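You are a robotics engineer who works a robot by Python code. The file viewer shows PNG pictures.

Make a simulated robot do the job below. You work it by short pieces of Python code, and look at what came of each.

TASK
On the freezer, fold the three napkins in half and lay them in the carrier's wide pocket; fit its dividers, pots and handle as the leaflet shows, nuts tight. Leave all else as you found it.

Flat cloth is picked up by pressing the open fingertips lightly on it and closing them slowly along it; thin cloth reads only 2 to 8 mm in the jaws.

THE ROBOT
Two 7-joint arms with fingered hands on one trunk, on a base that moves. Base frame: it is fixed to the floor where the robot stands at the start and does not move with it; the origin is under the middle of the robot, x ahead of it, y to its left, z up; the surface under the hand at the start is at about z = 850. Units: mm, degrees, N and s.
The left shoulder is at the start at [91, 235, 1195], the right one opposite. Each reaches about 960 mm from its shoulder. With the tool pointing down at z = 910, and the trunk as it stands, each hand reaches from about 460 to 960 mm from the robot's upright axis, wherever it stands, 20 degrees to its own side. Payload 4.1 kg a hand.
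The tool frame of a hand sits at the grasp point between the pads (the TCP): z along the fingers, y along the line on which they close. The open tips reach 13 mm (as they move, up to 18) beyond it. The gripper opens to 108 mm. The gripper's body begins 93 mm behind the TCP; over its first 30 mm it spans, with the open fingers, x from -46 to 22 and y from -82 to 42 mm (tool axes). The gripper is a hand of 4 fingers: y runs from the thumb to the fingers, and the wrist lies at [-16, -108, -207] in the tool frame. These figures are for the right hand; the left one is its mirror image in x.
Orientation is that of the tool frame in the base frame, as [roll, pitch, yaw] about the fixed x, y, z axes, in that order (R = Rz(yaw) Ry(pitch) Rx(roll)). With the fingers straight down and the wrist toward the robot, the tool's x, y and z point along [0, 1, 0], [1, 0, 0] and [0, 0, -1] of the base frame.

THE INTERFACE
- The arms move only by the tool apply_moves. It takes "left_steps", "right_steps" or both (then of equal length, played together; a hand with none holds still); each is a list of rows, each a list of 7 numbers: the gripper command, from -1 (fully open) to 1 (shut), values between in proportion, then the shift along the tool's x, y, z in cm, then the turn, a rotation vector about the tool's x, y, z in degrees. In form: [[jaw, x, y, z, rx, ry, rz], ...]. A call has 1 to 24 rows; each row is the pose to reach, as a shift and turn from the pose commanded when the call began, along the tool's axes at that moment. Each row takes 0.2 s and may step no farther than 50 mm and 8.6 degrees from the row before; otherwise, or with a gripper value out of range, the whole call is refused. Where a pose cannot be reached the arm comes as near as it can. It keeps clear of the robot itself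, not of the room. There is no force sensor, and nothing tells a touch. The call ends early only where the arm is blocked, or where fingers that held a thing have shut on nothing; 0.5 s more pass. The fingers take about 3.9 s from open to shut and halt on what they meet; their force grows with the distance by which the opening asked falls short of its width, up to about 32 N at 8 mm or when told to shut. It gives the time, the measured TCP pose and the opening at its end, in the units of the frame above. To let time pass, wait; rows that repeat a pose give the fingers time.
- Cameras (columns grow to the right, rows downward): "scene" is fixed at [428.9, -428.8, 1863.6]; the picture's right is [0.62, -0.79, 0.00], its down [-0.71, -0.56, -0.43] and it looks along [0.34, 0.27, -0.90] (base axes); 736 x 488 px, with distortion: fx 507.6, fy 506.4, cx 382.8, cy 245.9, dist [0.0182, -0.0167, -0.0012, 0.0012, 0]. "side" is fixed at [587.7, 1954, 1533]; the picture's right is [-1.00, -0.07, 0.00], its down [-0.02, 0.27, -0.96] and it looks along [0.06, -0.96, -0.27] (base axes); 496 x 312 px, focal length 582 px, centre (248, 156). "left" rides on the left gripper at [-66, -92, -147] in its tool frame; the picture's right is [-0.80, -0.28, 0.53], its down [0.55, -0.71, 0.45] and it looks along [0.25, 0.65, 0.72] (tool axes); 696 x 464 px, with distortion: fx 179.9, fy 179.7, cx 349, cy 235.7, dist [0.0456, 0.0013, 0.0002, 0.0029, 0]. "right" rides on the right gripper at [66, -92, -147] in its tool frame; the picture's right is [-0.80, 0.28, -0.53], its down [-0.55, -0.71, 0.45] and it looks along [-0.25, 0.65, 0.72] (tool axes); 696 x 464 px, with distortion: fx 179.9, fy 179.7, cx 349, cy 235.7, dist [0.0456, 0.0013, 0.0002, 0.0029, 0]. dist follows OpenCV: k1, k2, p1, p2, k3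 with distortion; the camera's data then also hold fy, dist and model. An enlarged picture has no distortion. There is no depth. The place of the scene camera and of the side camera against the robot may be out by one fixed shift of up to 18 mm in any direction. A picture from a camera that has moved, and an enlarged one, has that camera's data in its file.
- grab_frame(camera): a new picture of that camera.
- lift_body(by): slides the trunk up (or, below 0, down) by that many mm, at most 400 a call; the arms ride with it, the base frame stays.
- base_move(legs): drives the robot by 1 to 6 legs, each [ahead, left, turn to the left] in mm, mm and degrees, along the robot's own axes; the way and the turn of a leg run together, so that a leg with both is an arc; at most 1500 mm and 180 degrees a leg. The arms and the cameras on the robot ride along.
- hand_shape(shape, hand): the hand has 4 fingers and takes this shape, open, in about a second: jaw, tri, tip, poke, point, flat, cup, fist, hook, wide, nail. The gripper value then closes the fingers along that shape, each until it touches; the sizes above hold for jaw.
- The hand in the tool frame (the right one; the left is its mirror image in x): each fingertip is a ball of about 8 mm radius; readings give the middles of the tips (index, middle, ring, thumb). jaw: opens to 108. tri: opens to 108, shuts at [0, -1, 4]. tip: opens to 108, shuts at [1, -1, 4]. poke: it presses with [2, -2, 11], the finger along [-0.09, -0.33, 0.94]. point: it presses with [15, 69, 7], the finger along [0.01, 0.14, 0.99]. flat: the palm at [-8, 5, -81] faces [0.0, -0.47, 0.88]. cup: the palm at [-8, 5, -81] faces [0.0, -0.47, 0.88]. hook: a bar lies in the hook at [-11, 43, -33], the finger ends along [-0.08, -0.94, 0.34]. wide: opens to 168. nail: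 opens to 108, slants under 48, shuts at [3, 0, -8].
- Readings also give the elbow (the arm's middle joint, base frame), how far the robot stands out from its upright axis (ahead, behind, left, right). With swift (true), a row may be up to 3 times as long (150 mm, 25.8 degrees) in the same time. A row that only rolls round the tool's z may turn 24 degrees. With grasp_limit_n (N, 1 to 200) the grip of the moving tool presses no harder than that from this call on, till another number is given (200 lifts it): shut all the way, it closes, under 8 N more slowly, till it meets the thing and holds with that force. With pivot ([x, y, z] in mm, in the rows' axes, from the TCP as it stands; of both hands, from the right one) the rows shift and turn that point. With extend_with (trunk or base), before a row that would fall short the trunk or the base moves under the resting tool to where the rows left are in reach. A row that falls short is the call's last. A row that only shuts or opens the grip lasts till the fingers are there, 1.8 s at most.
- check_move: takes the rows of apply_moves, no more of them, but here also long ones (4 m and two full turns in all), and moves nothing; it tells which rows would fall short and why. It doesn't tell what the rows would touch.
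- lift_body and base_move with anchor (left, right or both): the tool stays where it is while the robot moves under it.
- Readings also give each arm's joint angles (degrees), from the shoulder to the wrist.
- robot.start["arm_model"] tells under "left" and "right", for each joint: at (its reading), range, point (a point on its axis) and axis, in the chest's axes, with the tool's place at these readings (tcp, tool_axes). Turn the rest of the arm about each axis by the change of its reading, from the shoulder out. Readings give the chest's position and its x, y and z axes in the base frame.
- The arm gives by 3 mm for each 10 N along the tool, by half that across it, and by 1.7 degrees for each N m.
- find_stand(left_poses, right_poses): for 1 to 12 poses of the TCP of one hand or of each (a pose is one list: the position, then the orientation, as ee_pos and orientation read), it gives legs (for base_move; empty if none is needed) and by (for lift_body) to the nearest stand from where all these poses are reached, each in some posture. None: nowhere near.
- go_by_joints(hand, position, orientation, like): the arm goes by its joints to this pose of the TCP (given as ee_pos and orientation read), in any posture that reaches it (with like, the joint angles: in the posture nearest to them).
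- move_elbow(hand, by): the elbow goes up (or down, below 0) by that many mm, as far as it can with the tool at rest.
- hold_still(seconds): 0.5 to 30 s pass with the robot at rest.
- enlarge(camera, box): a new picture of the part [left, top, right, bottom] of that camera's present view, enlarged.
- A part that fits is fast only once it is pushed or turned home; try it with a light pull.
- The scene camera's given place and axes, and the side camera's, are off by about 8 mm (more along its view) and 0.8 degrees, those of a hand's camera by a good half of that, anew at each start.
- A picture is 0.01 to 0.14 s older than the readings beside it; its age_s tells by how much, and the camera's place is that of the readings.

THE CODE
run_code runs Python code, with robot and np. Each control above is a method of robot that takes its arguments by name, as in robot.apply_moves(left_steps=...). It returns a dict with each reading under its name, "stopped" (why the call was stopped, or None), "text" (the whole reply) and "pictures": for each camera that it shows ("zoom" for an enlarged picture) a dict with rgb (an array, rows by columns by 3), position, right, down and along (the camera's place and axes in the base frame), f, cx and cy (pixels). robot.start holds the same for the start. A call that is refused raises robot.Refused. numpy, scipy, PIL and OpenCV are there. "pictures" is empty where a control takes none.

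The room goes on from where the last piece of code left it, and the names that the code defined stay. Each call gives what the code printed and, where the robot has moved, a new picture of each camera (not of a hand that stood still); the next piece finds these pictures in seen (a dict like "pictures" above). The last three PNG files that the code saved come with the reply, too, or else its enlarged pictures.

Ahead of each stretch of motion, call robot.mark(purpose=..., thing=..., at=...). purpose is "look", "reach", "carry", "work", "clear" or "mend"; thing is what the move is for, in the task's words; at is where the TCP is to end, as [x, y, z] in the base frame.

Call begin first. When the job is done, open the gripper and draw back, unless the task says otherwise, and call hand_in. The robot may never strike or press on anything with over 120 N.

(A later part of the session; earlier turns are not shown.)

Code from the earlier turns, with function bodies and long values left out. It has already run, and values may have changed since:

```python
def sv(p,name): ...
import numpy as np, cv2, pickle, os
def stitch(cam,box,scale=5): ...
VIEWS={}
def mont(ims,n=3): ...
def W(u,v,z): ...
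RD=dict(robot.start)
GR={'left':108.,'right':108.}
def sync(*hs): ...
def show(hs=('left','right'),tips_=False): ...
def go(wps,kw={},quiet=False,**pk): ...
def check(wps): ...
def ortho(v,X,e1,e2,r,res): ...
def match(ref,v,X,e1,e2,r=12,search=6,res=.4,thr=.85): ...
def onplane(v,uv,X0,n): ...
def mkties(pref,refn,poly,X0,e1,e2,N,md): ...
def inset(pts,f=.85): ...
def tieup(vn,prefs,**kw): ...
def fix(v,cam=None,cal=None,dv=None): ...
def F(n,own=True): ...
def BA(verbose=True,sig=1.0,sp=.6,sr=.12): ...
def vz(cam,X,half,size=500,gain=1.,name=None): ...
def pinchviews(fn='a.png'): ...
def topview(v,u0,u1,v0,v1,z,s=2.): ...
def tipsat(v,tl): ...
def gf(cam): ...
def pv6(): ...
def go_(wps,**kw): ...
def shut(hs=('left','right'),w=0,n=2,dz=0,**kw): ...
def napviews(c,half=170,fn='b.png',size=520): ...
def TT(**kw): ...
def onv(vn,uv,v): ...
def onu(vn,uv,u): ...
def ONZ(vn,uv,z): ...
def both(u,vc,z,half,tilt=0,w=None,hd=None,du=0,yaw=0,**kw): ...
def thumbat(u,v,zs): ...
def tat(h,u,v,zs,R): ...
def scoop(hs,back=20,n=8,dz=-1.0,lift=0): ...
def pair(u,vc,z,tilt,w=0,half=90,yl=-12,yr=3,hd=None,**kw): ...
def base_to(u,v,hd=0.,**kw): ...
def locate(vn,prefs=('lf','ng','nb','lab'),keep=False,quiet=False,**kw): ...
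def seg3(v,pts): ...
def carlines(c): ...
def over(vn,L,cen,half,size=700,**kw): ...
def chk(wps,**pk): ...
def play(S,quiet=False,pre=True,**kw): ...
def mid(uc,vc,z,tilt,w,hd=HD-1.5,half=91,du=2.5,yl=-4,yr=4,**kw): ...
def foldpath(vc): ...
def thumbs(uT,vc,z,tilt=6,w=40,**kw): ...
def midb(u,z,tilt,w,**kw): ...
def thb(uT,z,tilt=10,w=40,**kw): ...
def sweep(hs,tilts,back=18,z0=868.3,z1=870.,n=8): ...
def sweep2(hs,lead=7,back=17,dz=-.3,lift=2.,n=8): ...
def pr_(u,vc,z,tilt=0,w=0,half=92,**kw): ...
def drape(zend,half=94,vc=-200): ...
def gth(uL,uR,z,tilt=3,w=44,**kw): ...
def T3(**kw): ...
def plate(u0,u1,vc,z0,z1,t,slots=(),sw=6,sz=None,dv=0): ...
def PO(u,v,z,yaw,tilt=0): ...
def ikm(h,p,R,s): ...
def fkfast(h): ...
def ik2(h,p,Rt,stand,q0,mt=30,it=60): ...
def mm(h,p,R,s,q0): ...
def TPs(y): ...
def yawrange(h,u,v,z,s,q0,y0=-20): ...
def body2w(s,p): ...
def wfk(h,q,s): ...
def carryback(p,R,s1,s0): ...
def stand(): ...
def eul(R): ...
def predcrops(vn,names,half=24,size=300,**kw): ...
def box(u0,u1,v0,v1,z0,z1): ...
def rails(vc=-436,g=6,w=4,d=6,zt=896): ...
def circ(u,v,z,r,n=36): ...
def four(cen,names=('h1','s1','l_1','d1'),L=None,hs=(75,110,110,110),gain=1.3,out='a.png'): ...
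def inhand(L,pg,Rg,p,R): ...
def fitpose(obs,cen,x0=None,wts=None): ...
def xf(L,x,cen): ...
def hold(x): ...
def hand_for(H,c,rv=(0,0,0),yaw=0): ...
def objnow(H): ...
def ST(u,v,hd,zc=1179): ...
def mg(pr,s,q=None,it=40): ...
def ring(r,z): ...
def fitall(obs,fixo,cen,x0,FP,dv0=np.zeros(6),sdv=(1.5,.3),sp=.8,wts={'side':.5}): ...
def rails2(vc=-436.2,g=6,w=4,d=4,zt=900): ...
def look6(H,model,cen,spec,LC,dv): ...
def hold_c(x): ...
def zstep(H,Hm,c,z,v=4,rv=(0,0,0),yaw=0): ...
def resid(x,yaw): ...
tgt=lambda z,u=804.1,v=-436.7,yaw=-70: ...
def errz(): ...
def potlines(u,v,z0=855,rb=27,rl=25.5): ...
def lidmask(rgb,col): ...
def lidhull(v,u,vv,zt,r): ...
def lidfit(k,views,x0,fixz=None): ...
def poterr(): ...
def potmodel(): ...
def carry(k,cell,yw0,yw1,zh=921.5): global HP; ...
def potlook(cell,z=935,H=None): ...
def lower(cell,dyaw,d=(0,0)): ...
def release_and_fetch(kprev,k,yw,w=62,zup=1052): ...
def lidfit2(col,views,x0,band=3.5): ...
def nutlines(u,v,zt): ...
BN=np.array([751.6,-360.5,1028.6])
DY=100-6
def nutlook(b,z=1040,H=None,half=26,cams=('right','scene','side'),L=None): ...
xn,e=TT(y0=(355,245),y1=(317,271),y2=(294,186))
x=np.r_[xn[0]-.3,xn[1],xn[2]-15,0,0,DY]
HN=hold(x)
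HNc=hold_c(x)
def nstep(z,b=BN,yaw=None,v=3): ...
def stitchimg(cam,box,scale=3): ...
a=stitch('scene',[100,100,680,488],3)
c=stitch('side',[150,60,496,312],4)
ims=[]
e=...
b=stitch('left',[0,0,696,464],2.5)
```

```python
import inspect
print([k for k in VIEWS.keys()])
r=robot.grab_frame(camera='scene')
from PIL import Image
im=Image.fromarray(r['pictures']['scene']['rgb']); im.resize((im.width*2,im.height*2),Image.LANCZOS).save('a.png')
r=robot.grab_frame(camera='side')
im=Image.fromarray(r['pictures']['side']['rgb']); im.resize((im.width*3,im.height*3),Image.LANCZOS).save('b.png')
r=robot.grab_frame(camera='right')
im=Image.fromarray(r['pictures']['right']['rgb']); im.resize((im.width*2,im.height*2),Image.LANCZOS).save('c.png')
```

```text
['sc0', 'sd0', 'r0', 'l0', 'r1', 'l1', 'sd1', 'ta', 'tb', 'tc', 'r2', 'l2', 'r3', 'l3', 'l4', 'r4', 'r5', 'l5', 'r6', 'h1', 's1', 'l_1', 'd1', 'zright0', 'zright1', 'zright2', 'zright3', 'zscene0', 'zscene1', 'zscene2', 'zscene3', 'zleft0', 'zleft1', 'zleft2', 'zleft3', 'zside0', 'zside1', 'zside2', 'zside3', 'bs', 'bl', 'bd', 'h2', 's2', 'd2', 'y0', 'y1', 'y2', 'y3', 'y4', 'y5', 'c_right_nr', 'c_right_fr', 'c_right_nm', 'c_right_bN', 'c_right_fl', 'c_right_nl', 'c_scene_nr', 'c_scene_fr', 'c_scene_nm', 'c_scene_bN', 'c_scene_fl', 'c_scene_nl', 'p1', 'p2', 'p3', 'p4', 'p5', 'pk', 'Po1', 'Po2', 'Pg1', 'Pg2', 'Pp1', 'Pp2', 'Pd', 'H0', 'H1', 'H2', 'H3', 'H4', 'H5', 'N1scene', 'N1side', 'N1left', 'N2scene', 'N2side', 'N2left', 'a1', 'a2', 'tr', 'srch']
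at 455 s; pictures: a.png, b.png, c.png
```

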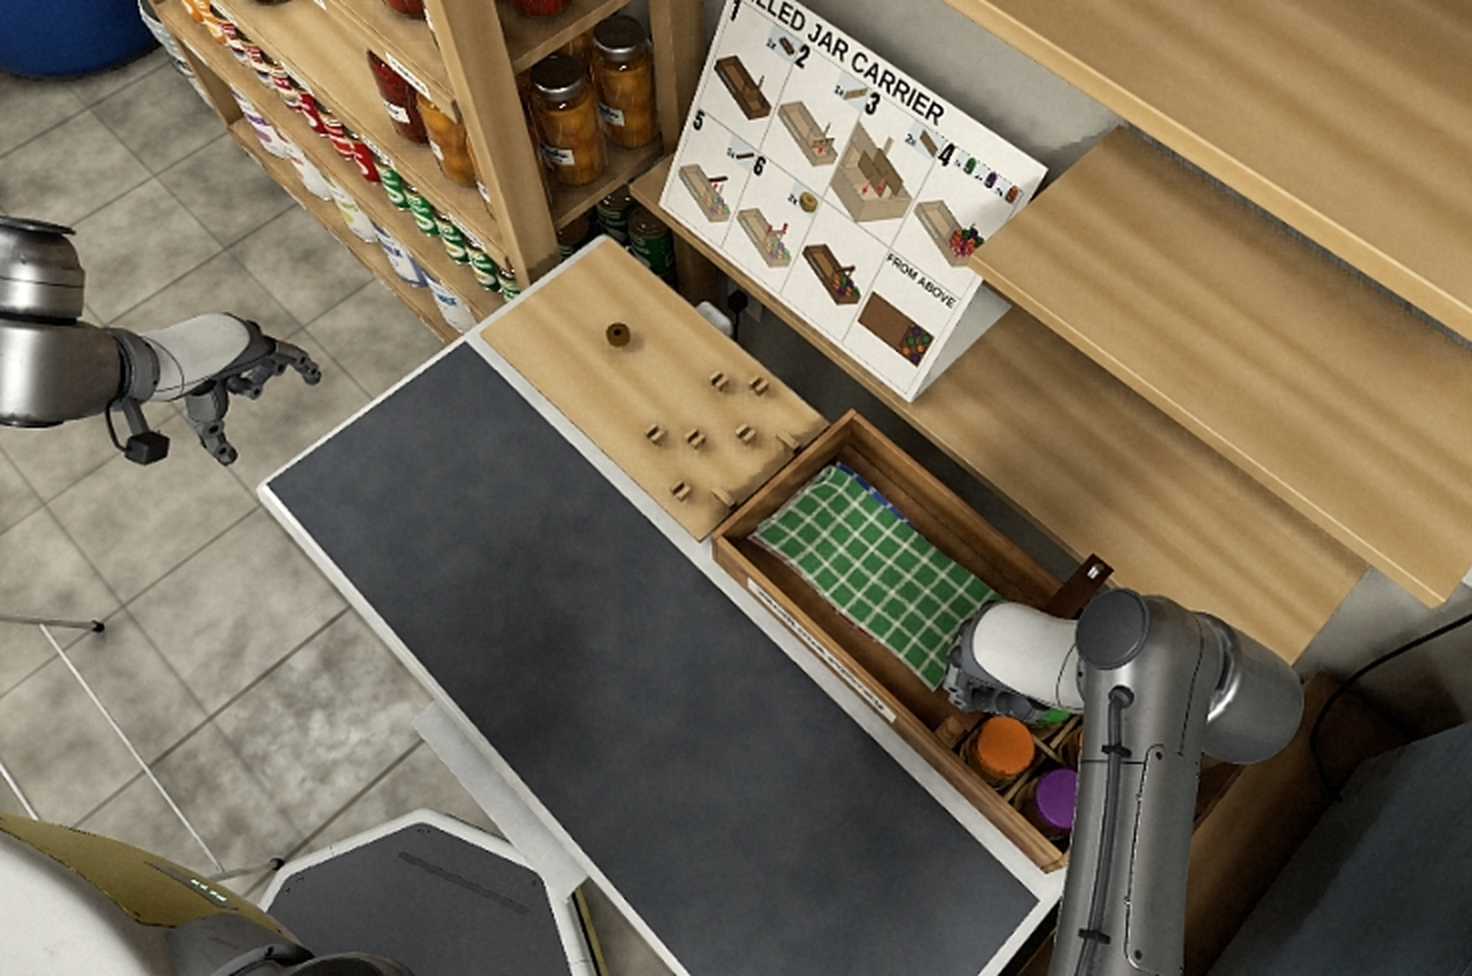

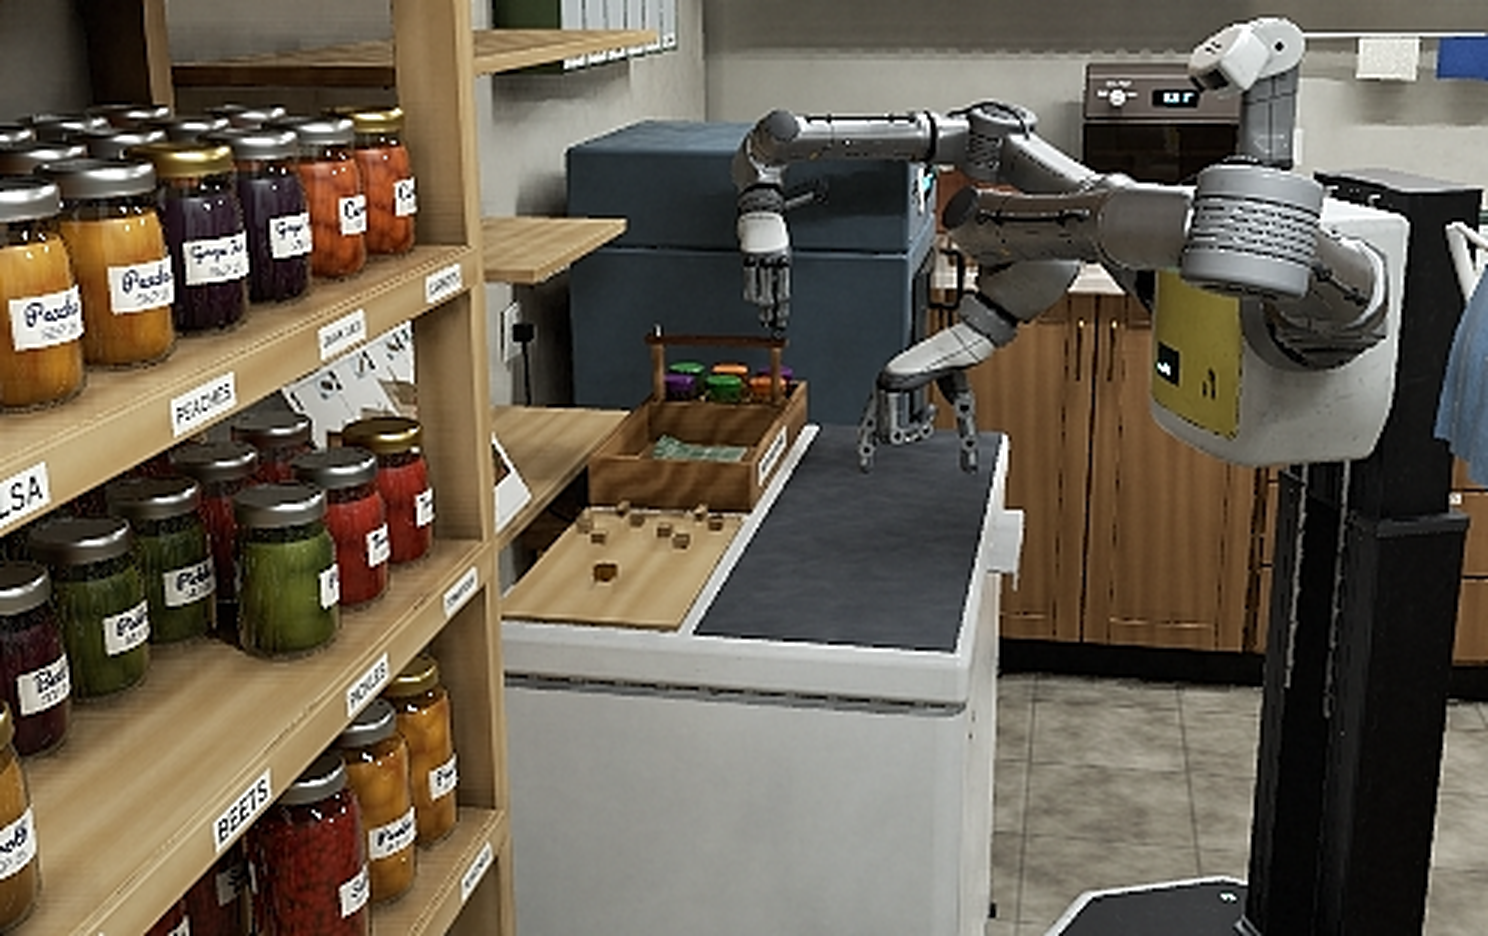

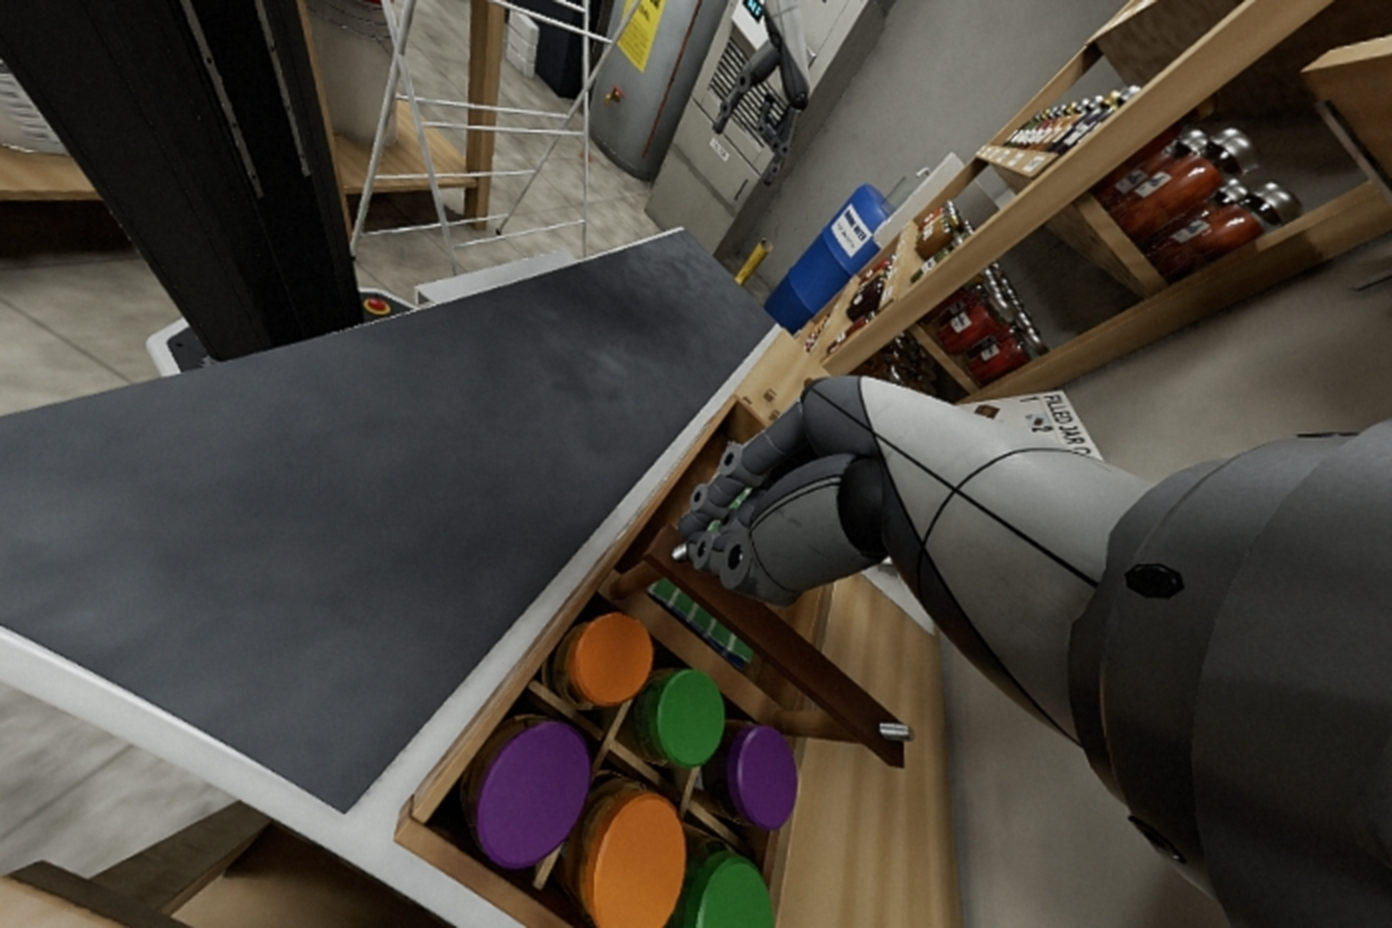

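```python
sc=robot.grab_frame(camera='scene')['pictures']['scene']; sd=robot.grab_frame(camera='side')['pictures']['side']
def dif(a,b):
    a=cv2.GaussianBlur(a.astype(np.float32),(0,0),1.0); b=cv2.GaussianBlur(b.astype(np.float32),(0,0),1.0)
    g=np.median(a.reshape(-1,3),0)/np.median(b.reshape(-1,3),0)
    return np.clip(np.abs(a-b*g).max(2)*6,0,255).astype(np.uint8)
print(VIEWS['sc0']['rgb'].shape, VIEWS['sd0']['rgb'].shape)
sv(cv2.resize(dif(sc['rgb'],VIEWS['sc0']['rgb']),None,fx=2,fy=2),'a.png')
if VIEWS['sd0']['rgb'].shape==sd['rgb'].shape: sv(cv2.resize(dif(sd['rgb'],VIEWS['sd0']['rgb']),None,fx=3,fy=3),'b.png')
sv(cv2.resize(VIEWS['sc0']['rgb'],None,fx=2,fy=2,interpolation=cv2.INTER_CUBIC),'c.png')
```

```text
(2040, 2700, 3) (1260, 1320, 3)
Traceback (most recent call last):
  File "code171", line 8, in <module>
    sv(cv2.resize(dif(sc['rgb'],VIEWS['sc0']['rgb']),None,fx=2,fy=2),'a.png')
                  ~~~^^^^^^^^^^^^^^^^^^^^^^^^^^^^^^^
  File "code171", line 6, in dif
    return np.clip(np.abs(a-b*g).max(2)*6,0,255).astype(np.uint8)
                          ~^~~~
ValueError: operands could not be broadcast together with shapes (488,736,3) (2040,2700,3)
at 455 s; pictures: none, as the robot has not moved
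```

```python
s0=robot.start['pictures']
print(s0.keys())
sv(cv2.resize(dif(sc['rgb'],s0['scene']['rgb']),None,fx=2,fy=2),'a.png')
sv(cv2.resize(dif(sd['rgb'],s0['side']['rgb']),None,fx=3,fy=3),'b.png')
sv(cv2.resize(s0['scene']['rgb'],None,fx=2,fy=2,interpolation=cv2.INTER_CUBIC),'c.png')
```

```text
dict_keys(['scene', 'right', 'left', 'side'])
at 455 s; pictures: a.png, b.png, c.png
```

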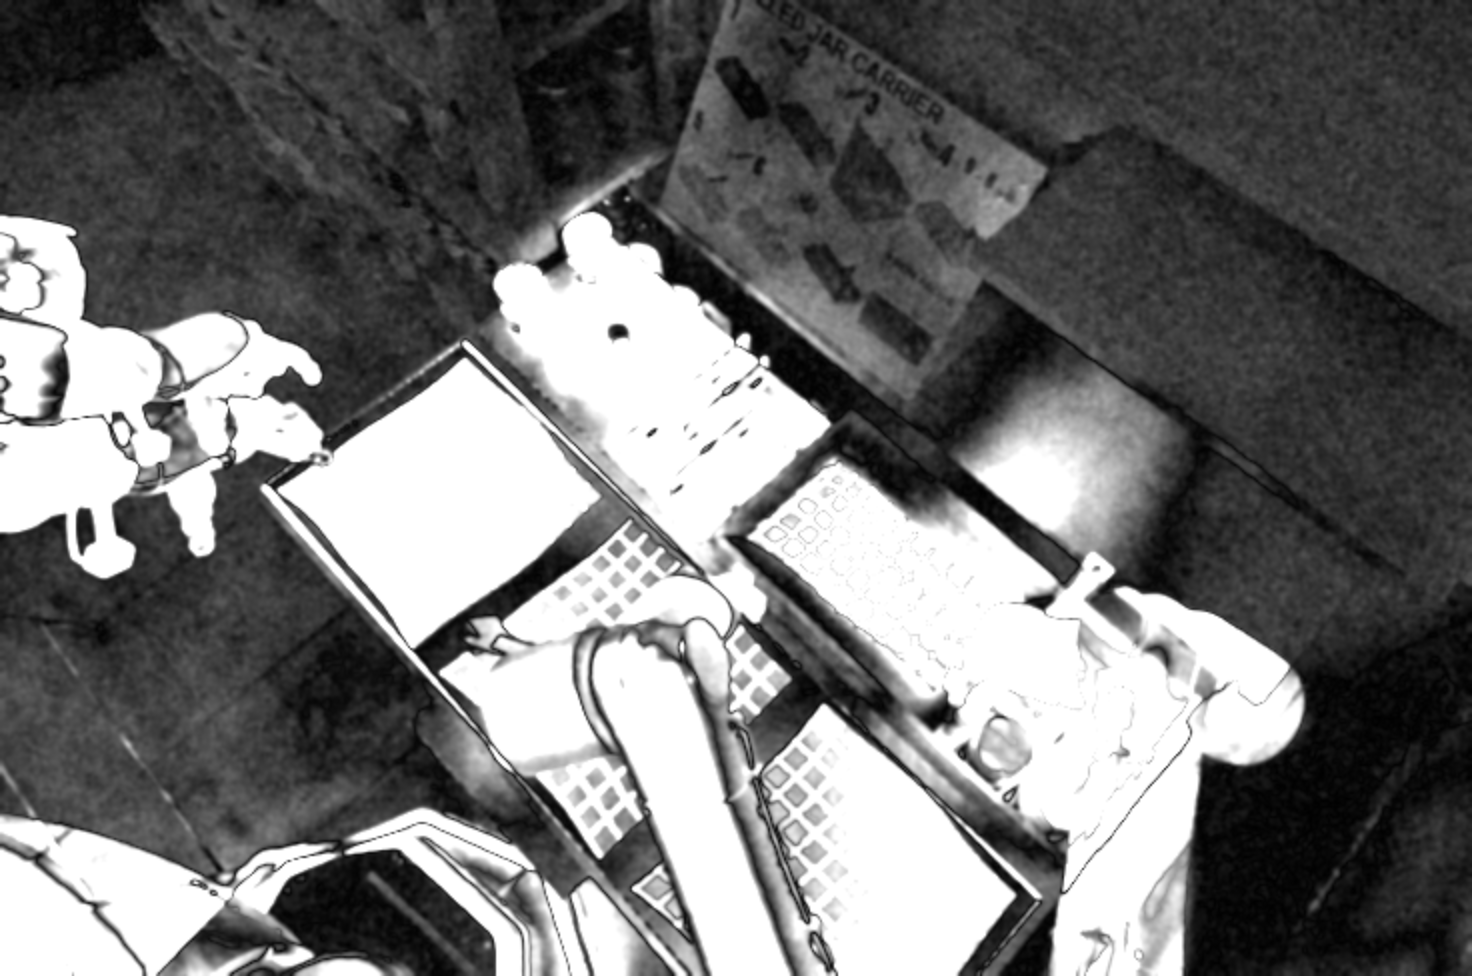

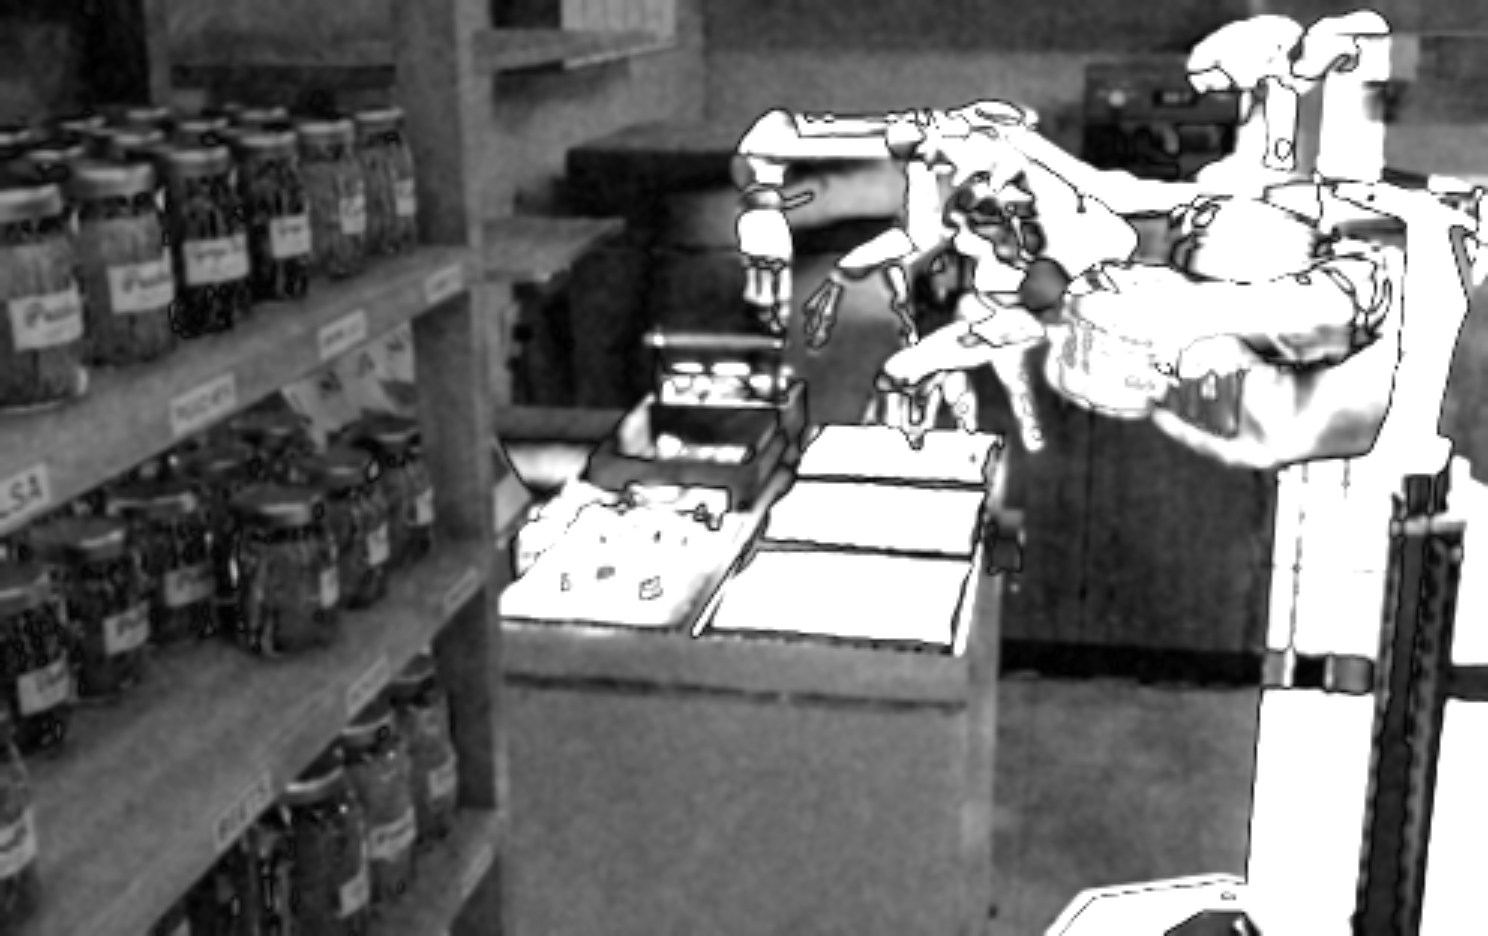

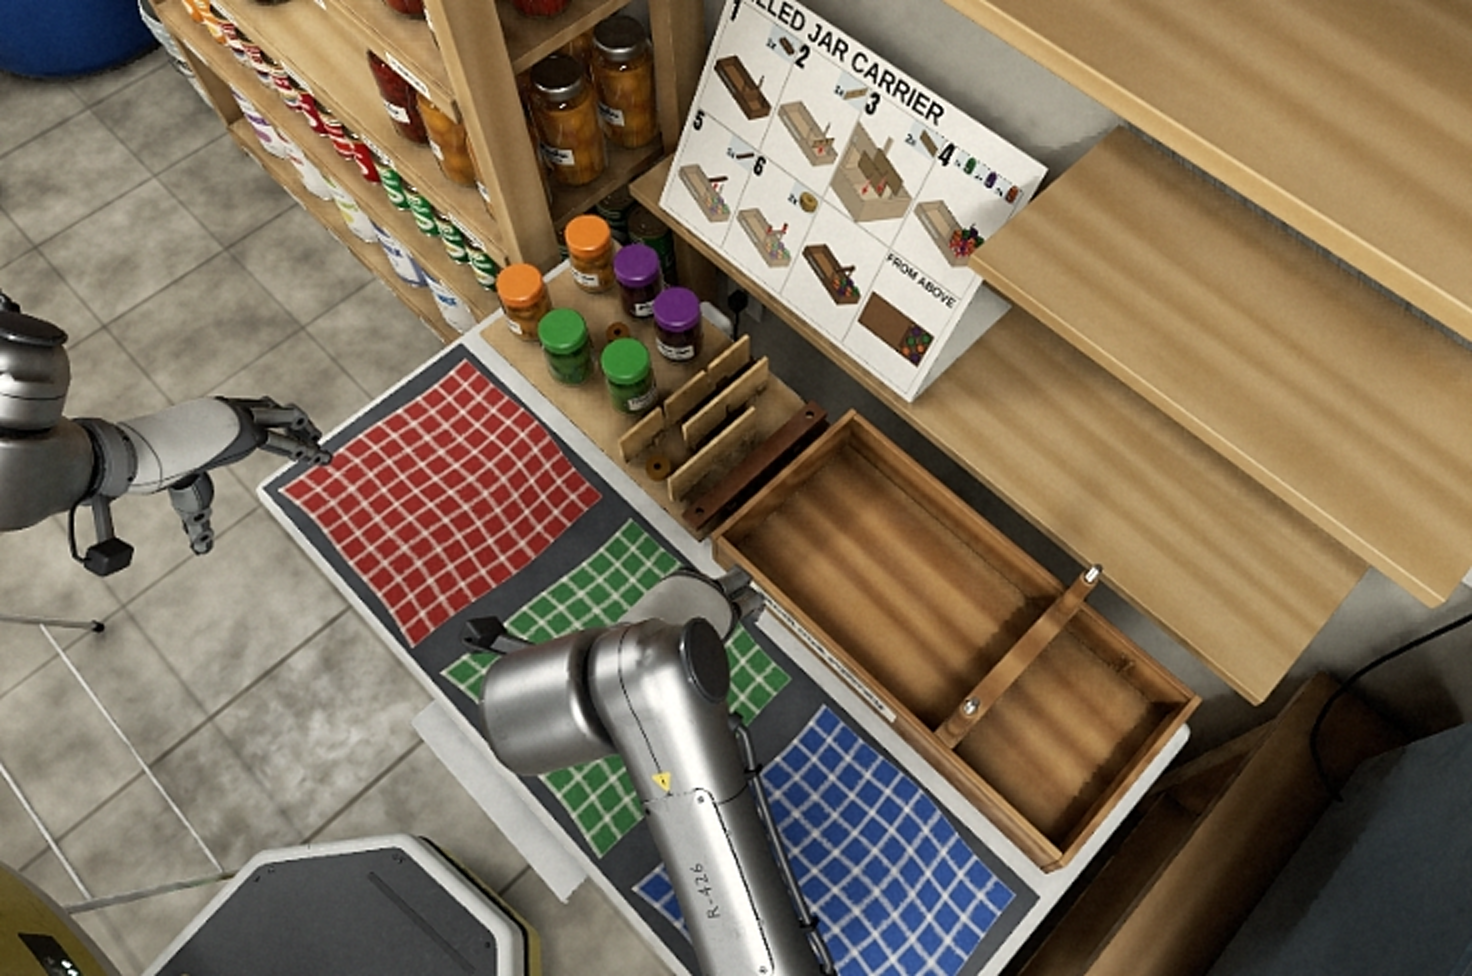

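```python
sync(); show(('right',),True)
print(GR, RD['right'].keys() if 'right' in RD else RD.keys())
wps=[dict(right=(*PO(755,-360,1075,100),20),b=20),dict(right=(*PO(850,-190,1070,90),40))]
print(chk(wps))
```

```text
right uvz [ 753.1 -362.2 1040.8] err [0. 0. 0.] rot [0. 0. 0.] w 0.0 q [46, 102, -43, 93, 139, -80, -73] [[9.4, 9.1, 4.8], [-9.6, 6.1, 4.7], [-26.4, -6.5, -59.9], [1.2, -7.5, 4.6]]
{'left': np.float64(90.0), 'right': np.float64(0.0)} dict_keys(['stopped', 'text', 't', 'left_ee_pos', 'left_orientation', 'left_width', 'left_shape', 'left_fingertips', 'left_joint angles', 'left_elbow', 'right_ee_pos', 'right_orientation', 'right_width', 'right_shape', 'right_fingertips', 'right_joint angles', 'right_elbow', 'trunk travel left (down, up)', 'robot x, y, heading', 'stands out', 'chest position', 'chest axes', 'pictures', 'arm_model', "left joints allow a turn about the tool's z of", "right joints allow a turn about the tool's z of", 'stopped in row 9 (right hand)', 'stopped in row 1 (left hand)', 'left hand out of reach, approached as far as the arm can', 'stopped in row 6 (right hand)'])
True
at 455 s; pictures: scene, side
```

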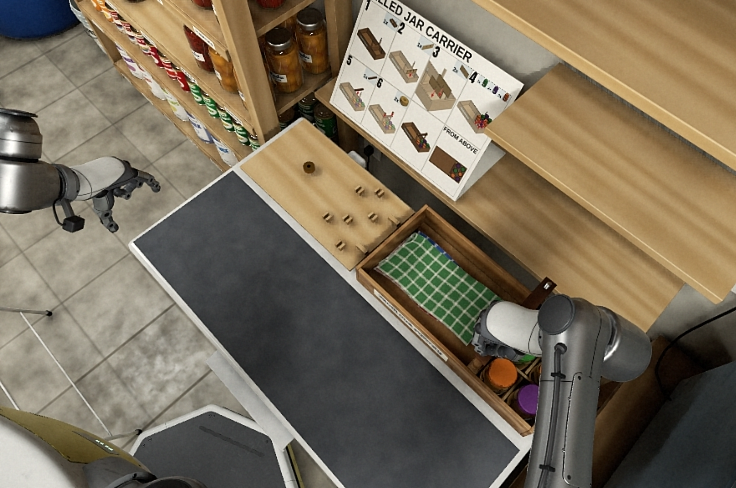

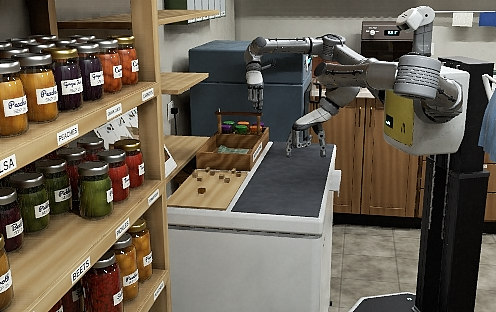

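```python
robot.mark(purpose='mend',thing='nut',at=list(map(float,W(850,-190,1070))))
go([dict(right=(*PO(755,-360,1070,100),0),b=15,v=25),dict(right=(*PO(850,-190,1070,90),0))])
p=robot.grab_frame(camera='right')['pictures']['right']; sv(cv2.resize(p['rgb'],None,fx=2,fy=2,interpolation=cv2.INTER_CUBIC),'a.png')
z=stitch('scene',[340,190,660,470],4); sv(z,'b.png')
```

```text
t 456.5 rows 7
right uvz [ 849.8 -190.2 1069.8] err [-0.2 -0.2 -0.2] rot [-0.1  0.2 -0.1] w 0.0 q [65, 79, -45, 86, 119, -78, -44] [[8.7, 6.7, 3.3], [-9.0, 2.5, 4.0], [-26.2, -5.6, -66.0], [1.2, -5.0, 1.8]]
at 456 s; pictures: scene, right, side, a.png, b.png
```

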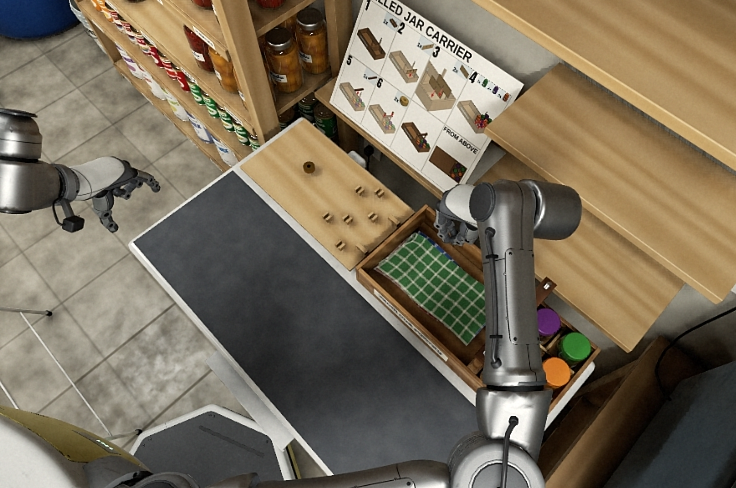

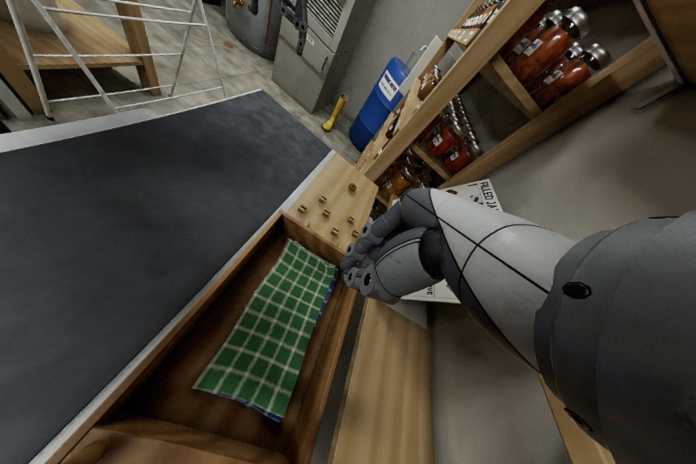

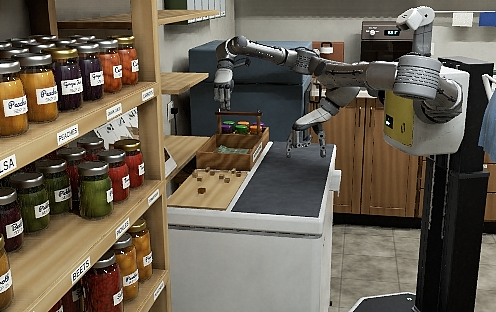

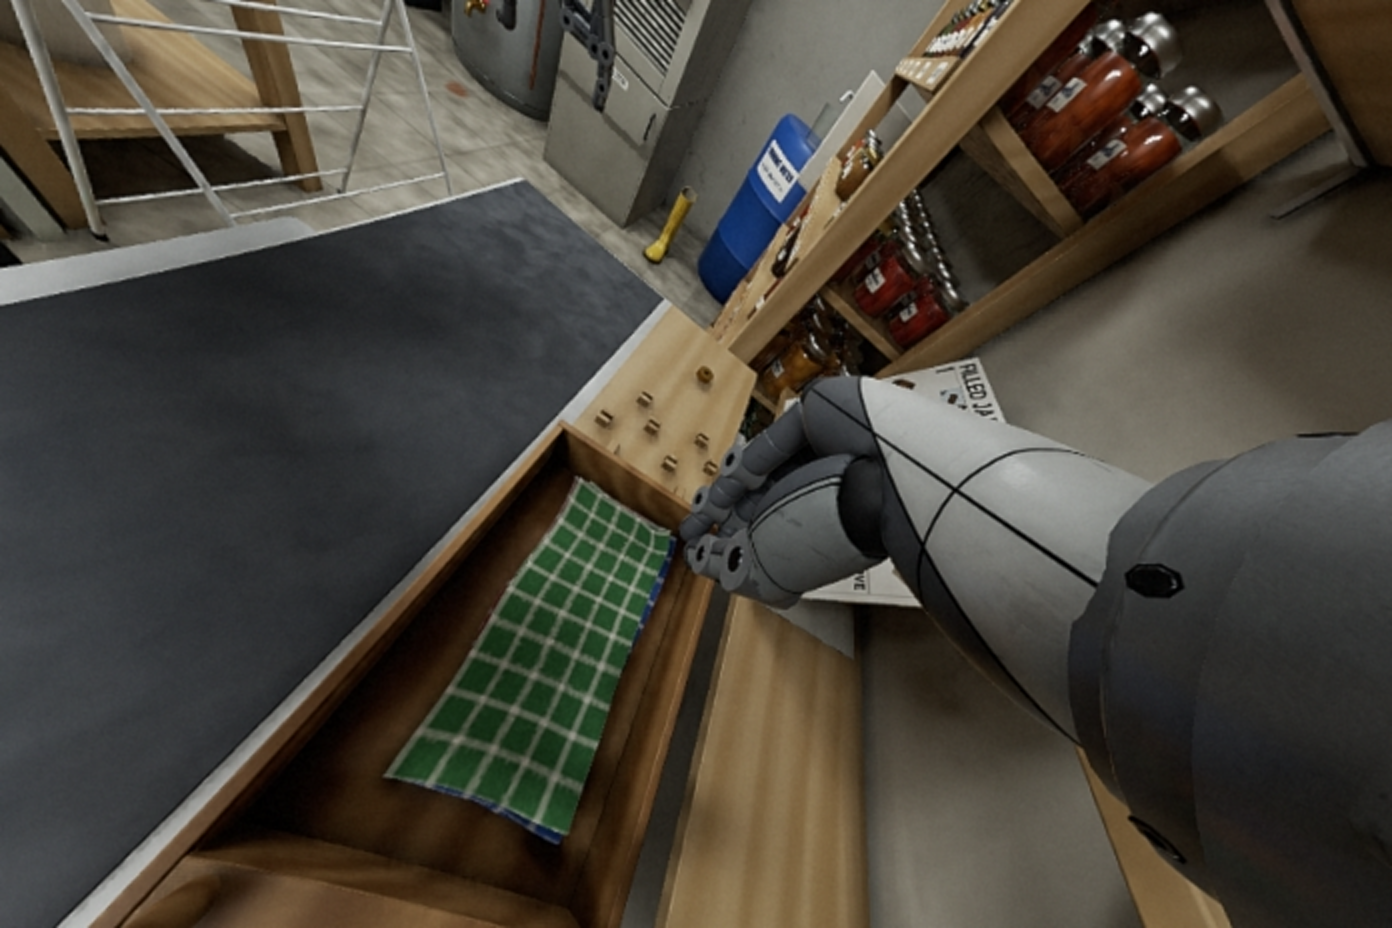

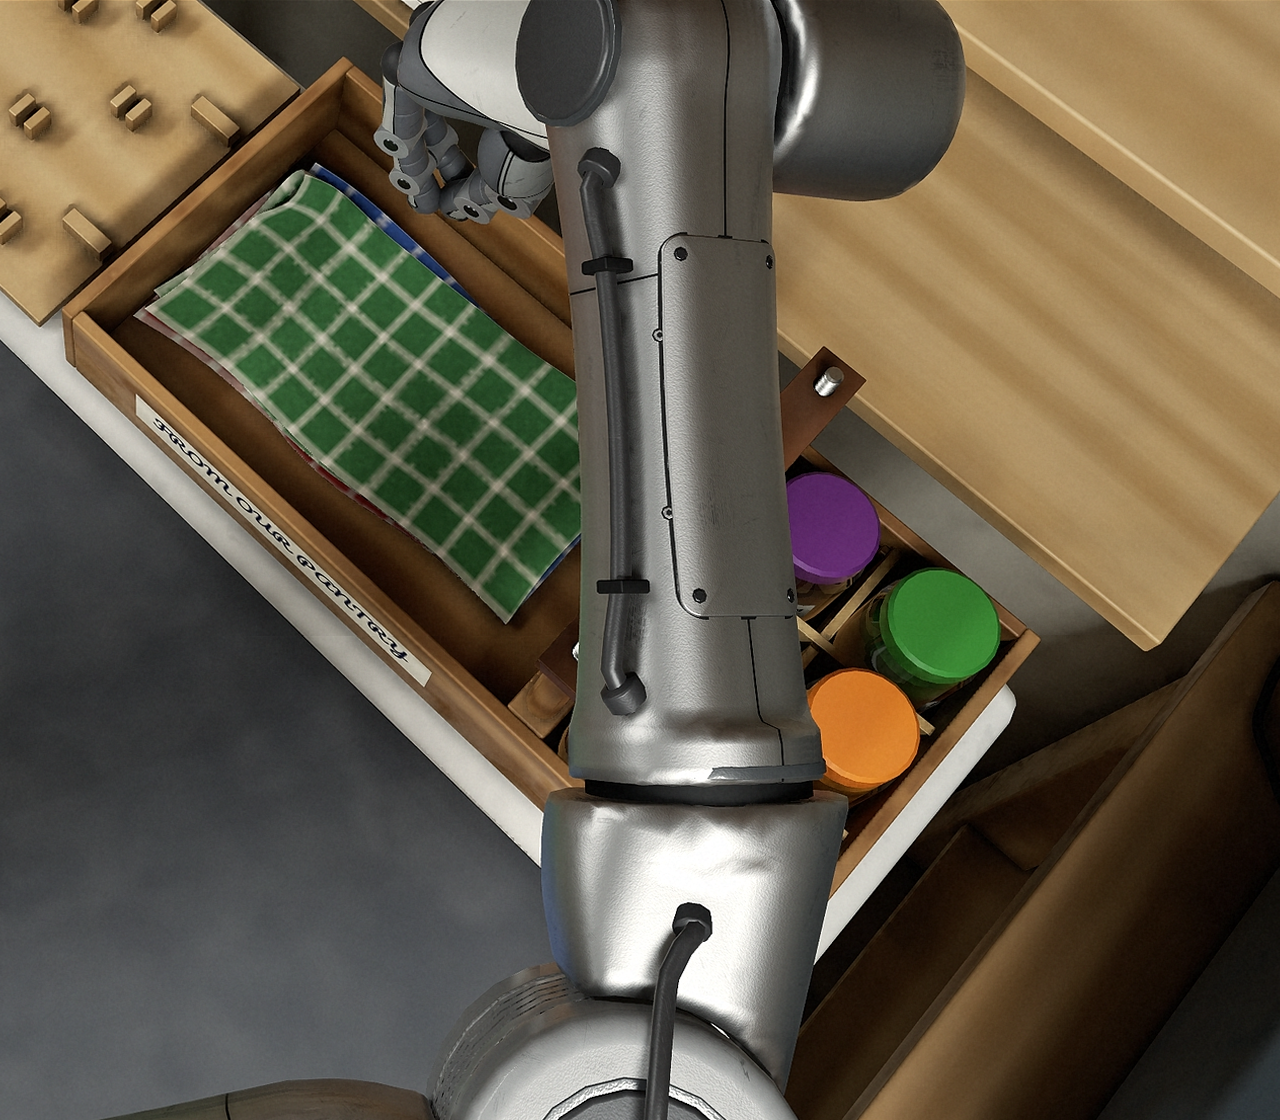

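```python
def gam(im,g): return (255*(im/255.)**(1/g)).astype(np.uint8)
z=robot.enlarge(camera='right',box=[60,190,400,464])['pictures']['zoom']; sv(cv2.resize(gam(z['rgb'],2.0),None,fx=1.8,fy=1.8,interpolation=cv2.INTER_CUBIC),'a.png')
z=stitch('scene',[500,290,700,488],6); sv(gam(z['rgb'],2.0),'b.png')
p=robot.grab_frame(camera='left')['pictures']['left']; sv(cv2.resize(gam(p['rgb'],1.3),None,fx=2,fy=2,interpolation=cv2.INTER_CUBIC),'c.png')
```

```text
at 456 s; pictures: a.png, b.png, c.png
```

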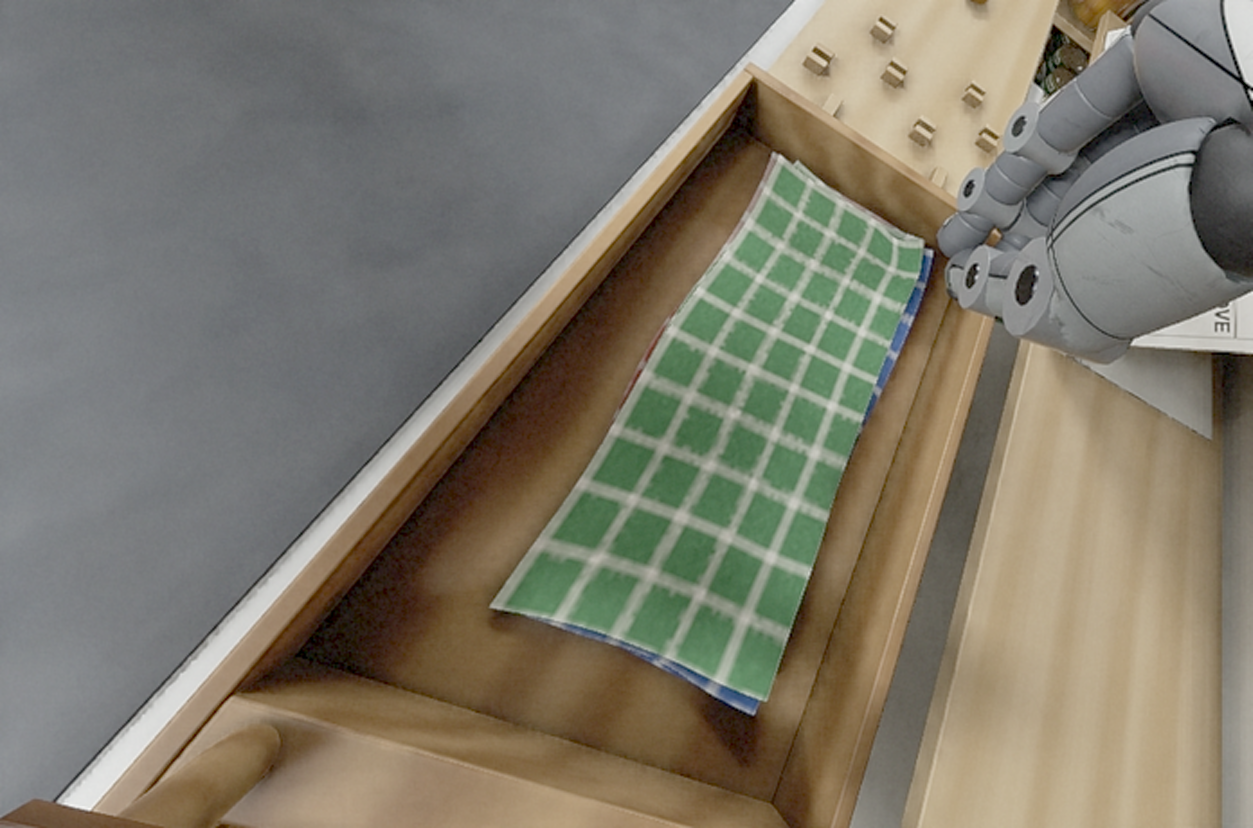

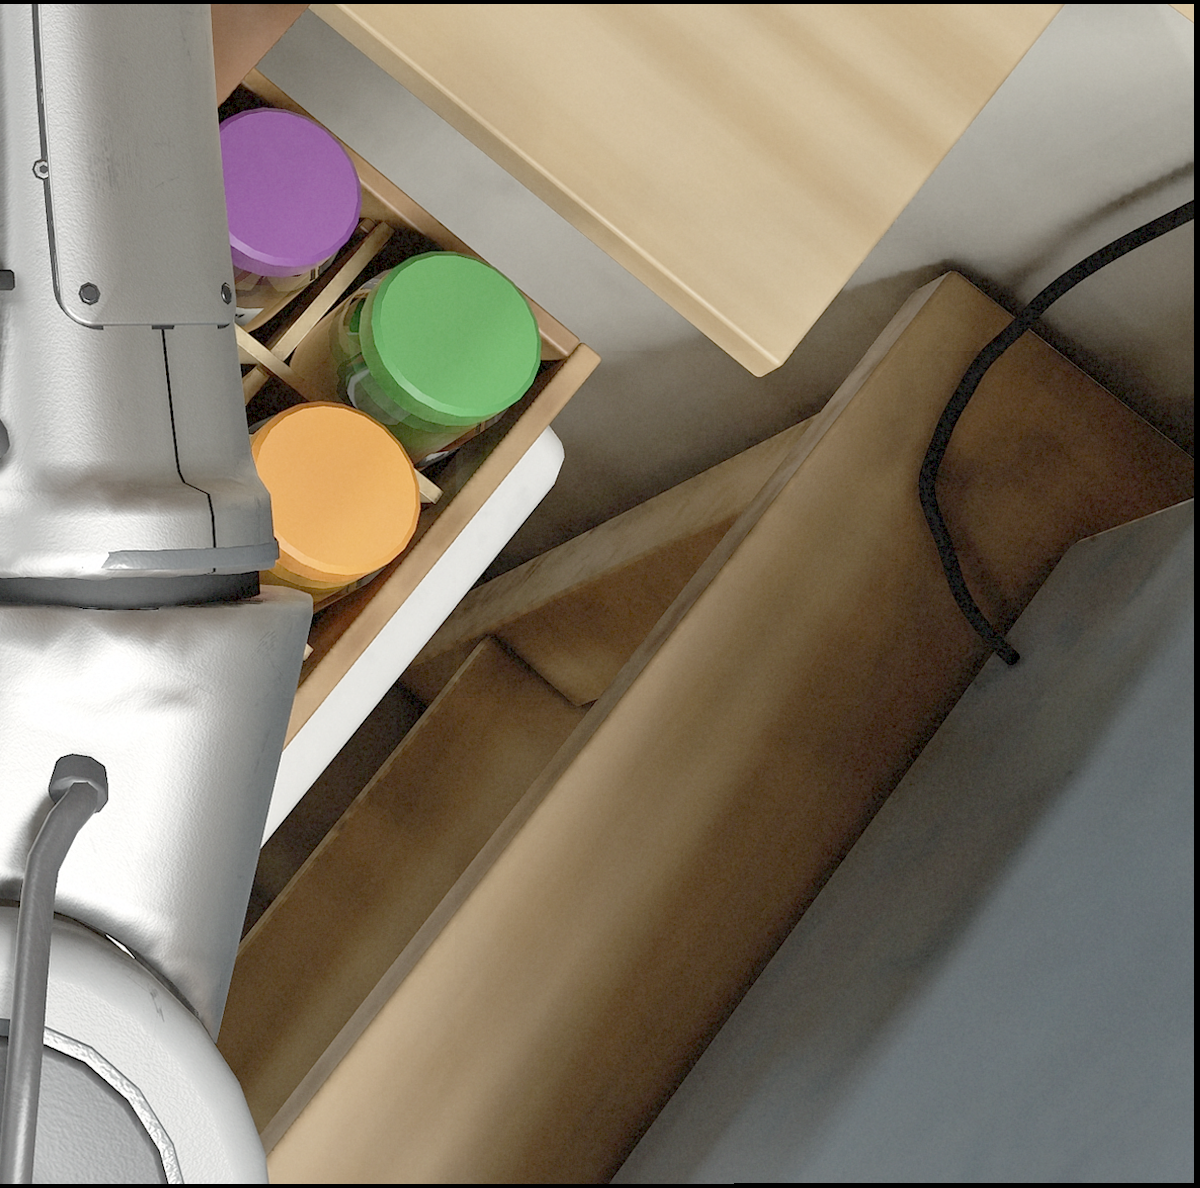

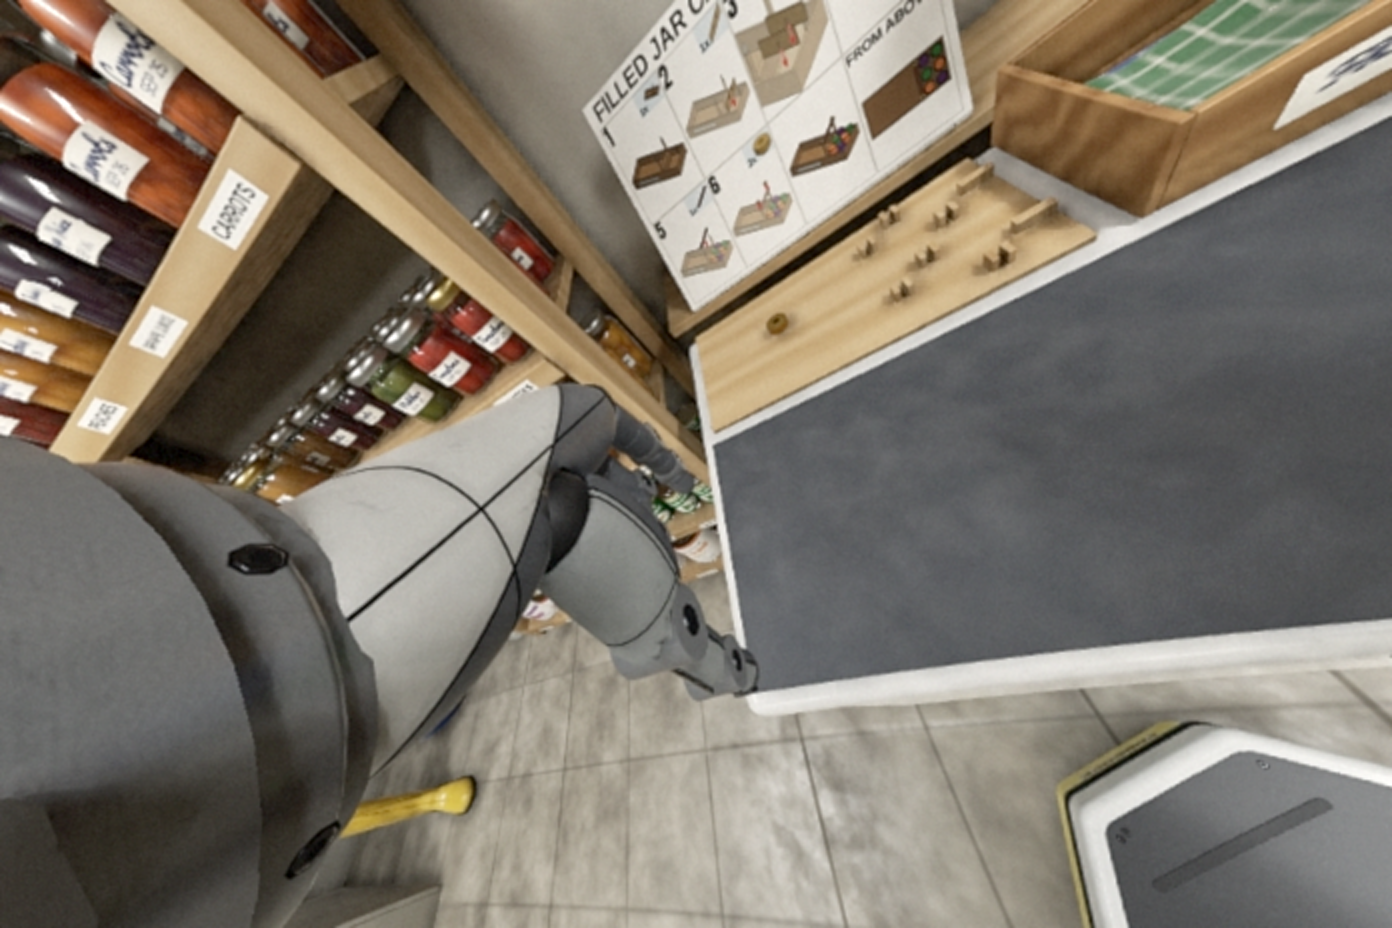

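```python
z=robot.enlarge(camera='right',box=[0,0,200,140])['pictures']['zoom']; a=gam(z['rgb'],1.4)
z=robot.enlarge(camera='right',box=[180,0,400,170])['pictures']['zoom']; b=gam(z['rgb'],1.4)
print(a.shape,b.shape)
sv(np.vstack([cv2.resize(a,(1000,700)),cv2.resize(b,(1000,772))]),'a.png')
z=stitch('side',[310,190,496,312],6); sv(gam(z['rgb'],1.4),'b.png')
z=robot.enlarge(camera='left',box=[340,300,696,464])['pictures']['zoom']; sv(cv2.resize(gam(z['rgb'],1.2),None,fx=2,fy=2),'c.png')
```

```text
(460, 696, 3) (460, 696, 3)
at 456 s; pictures: a.png, b.png, c.png
```

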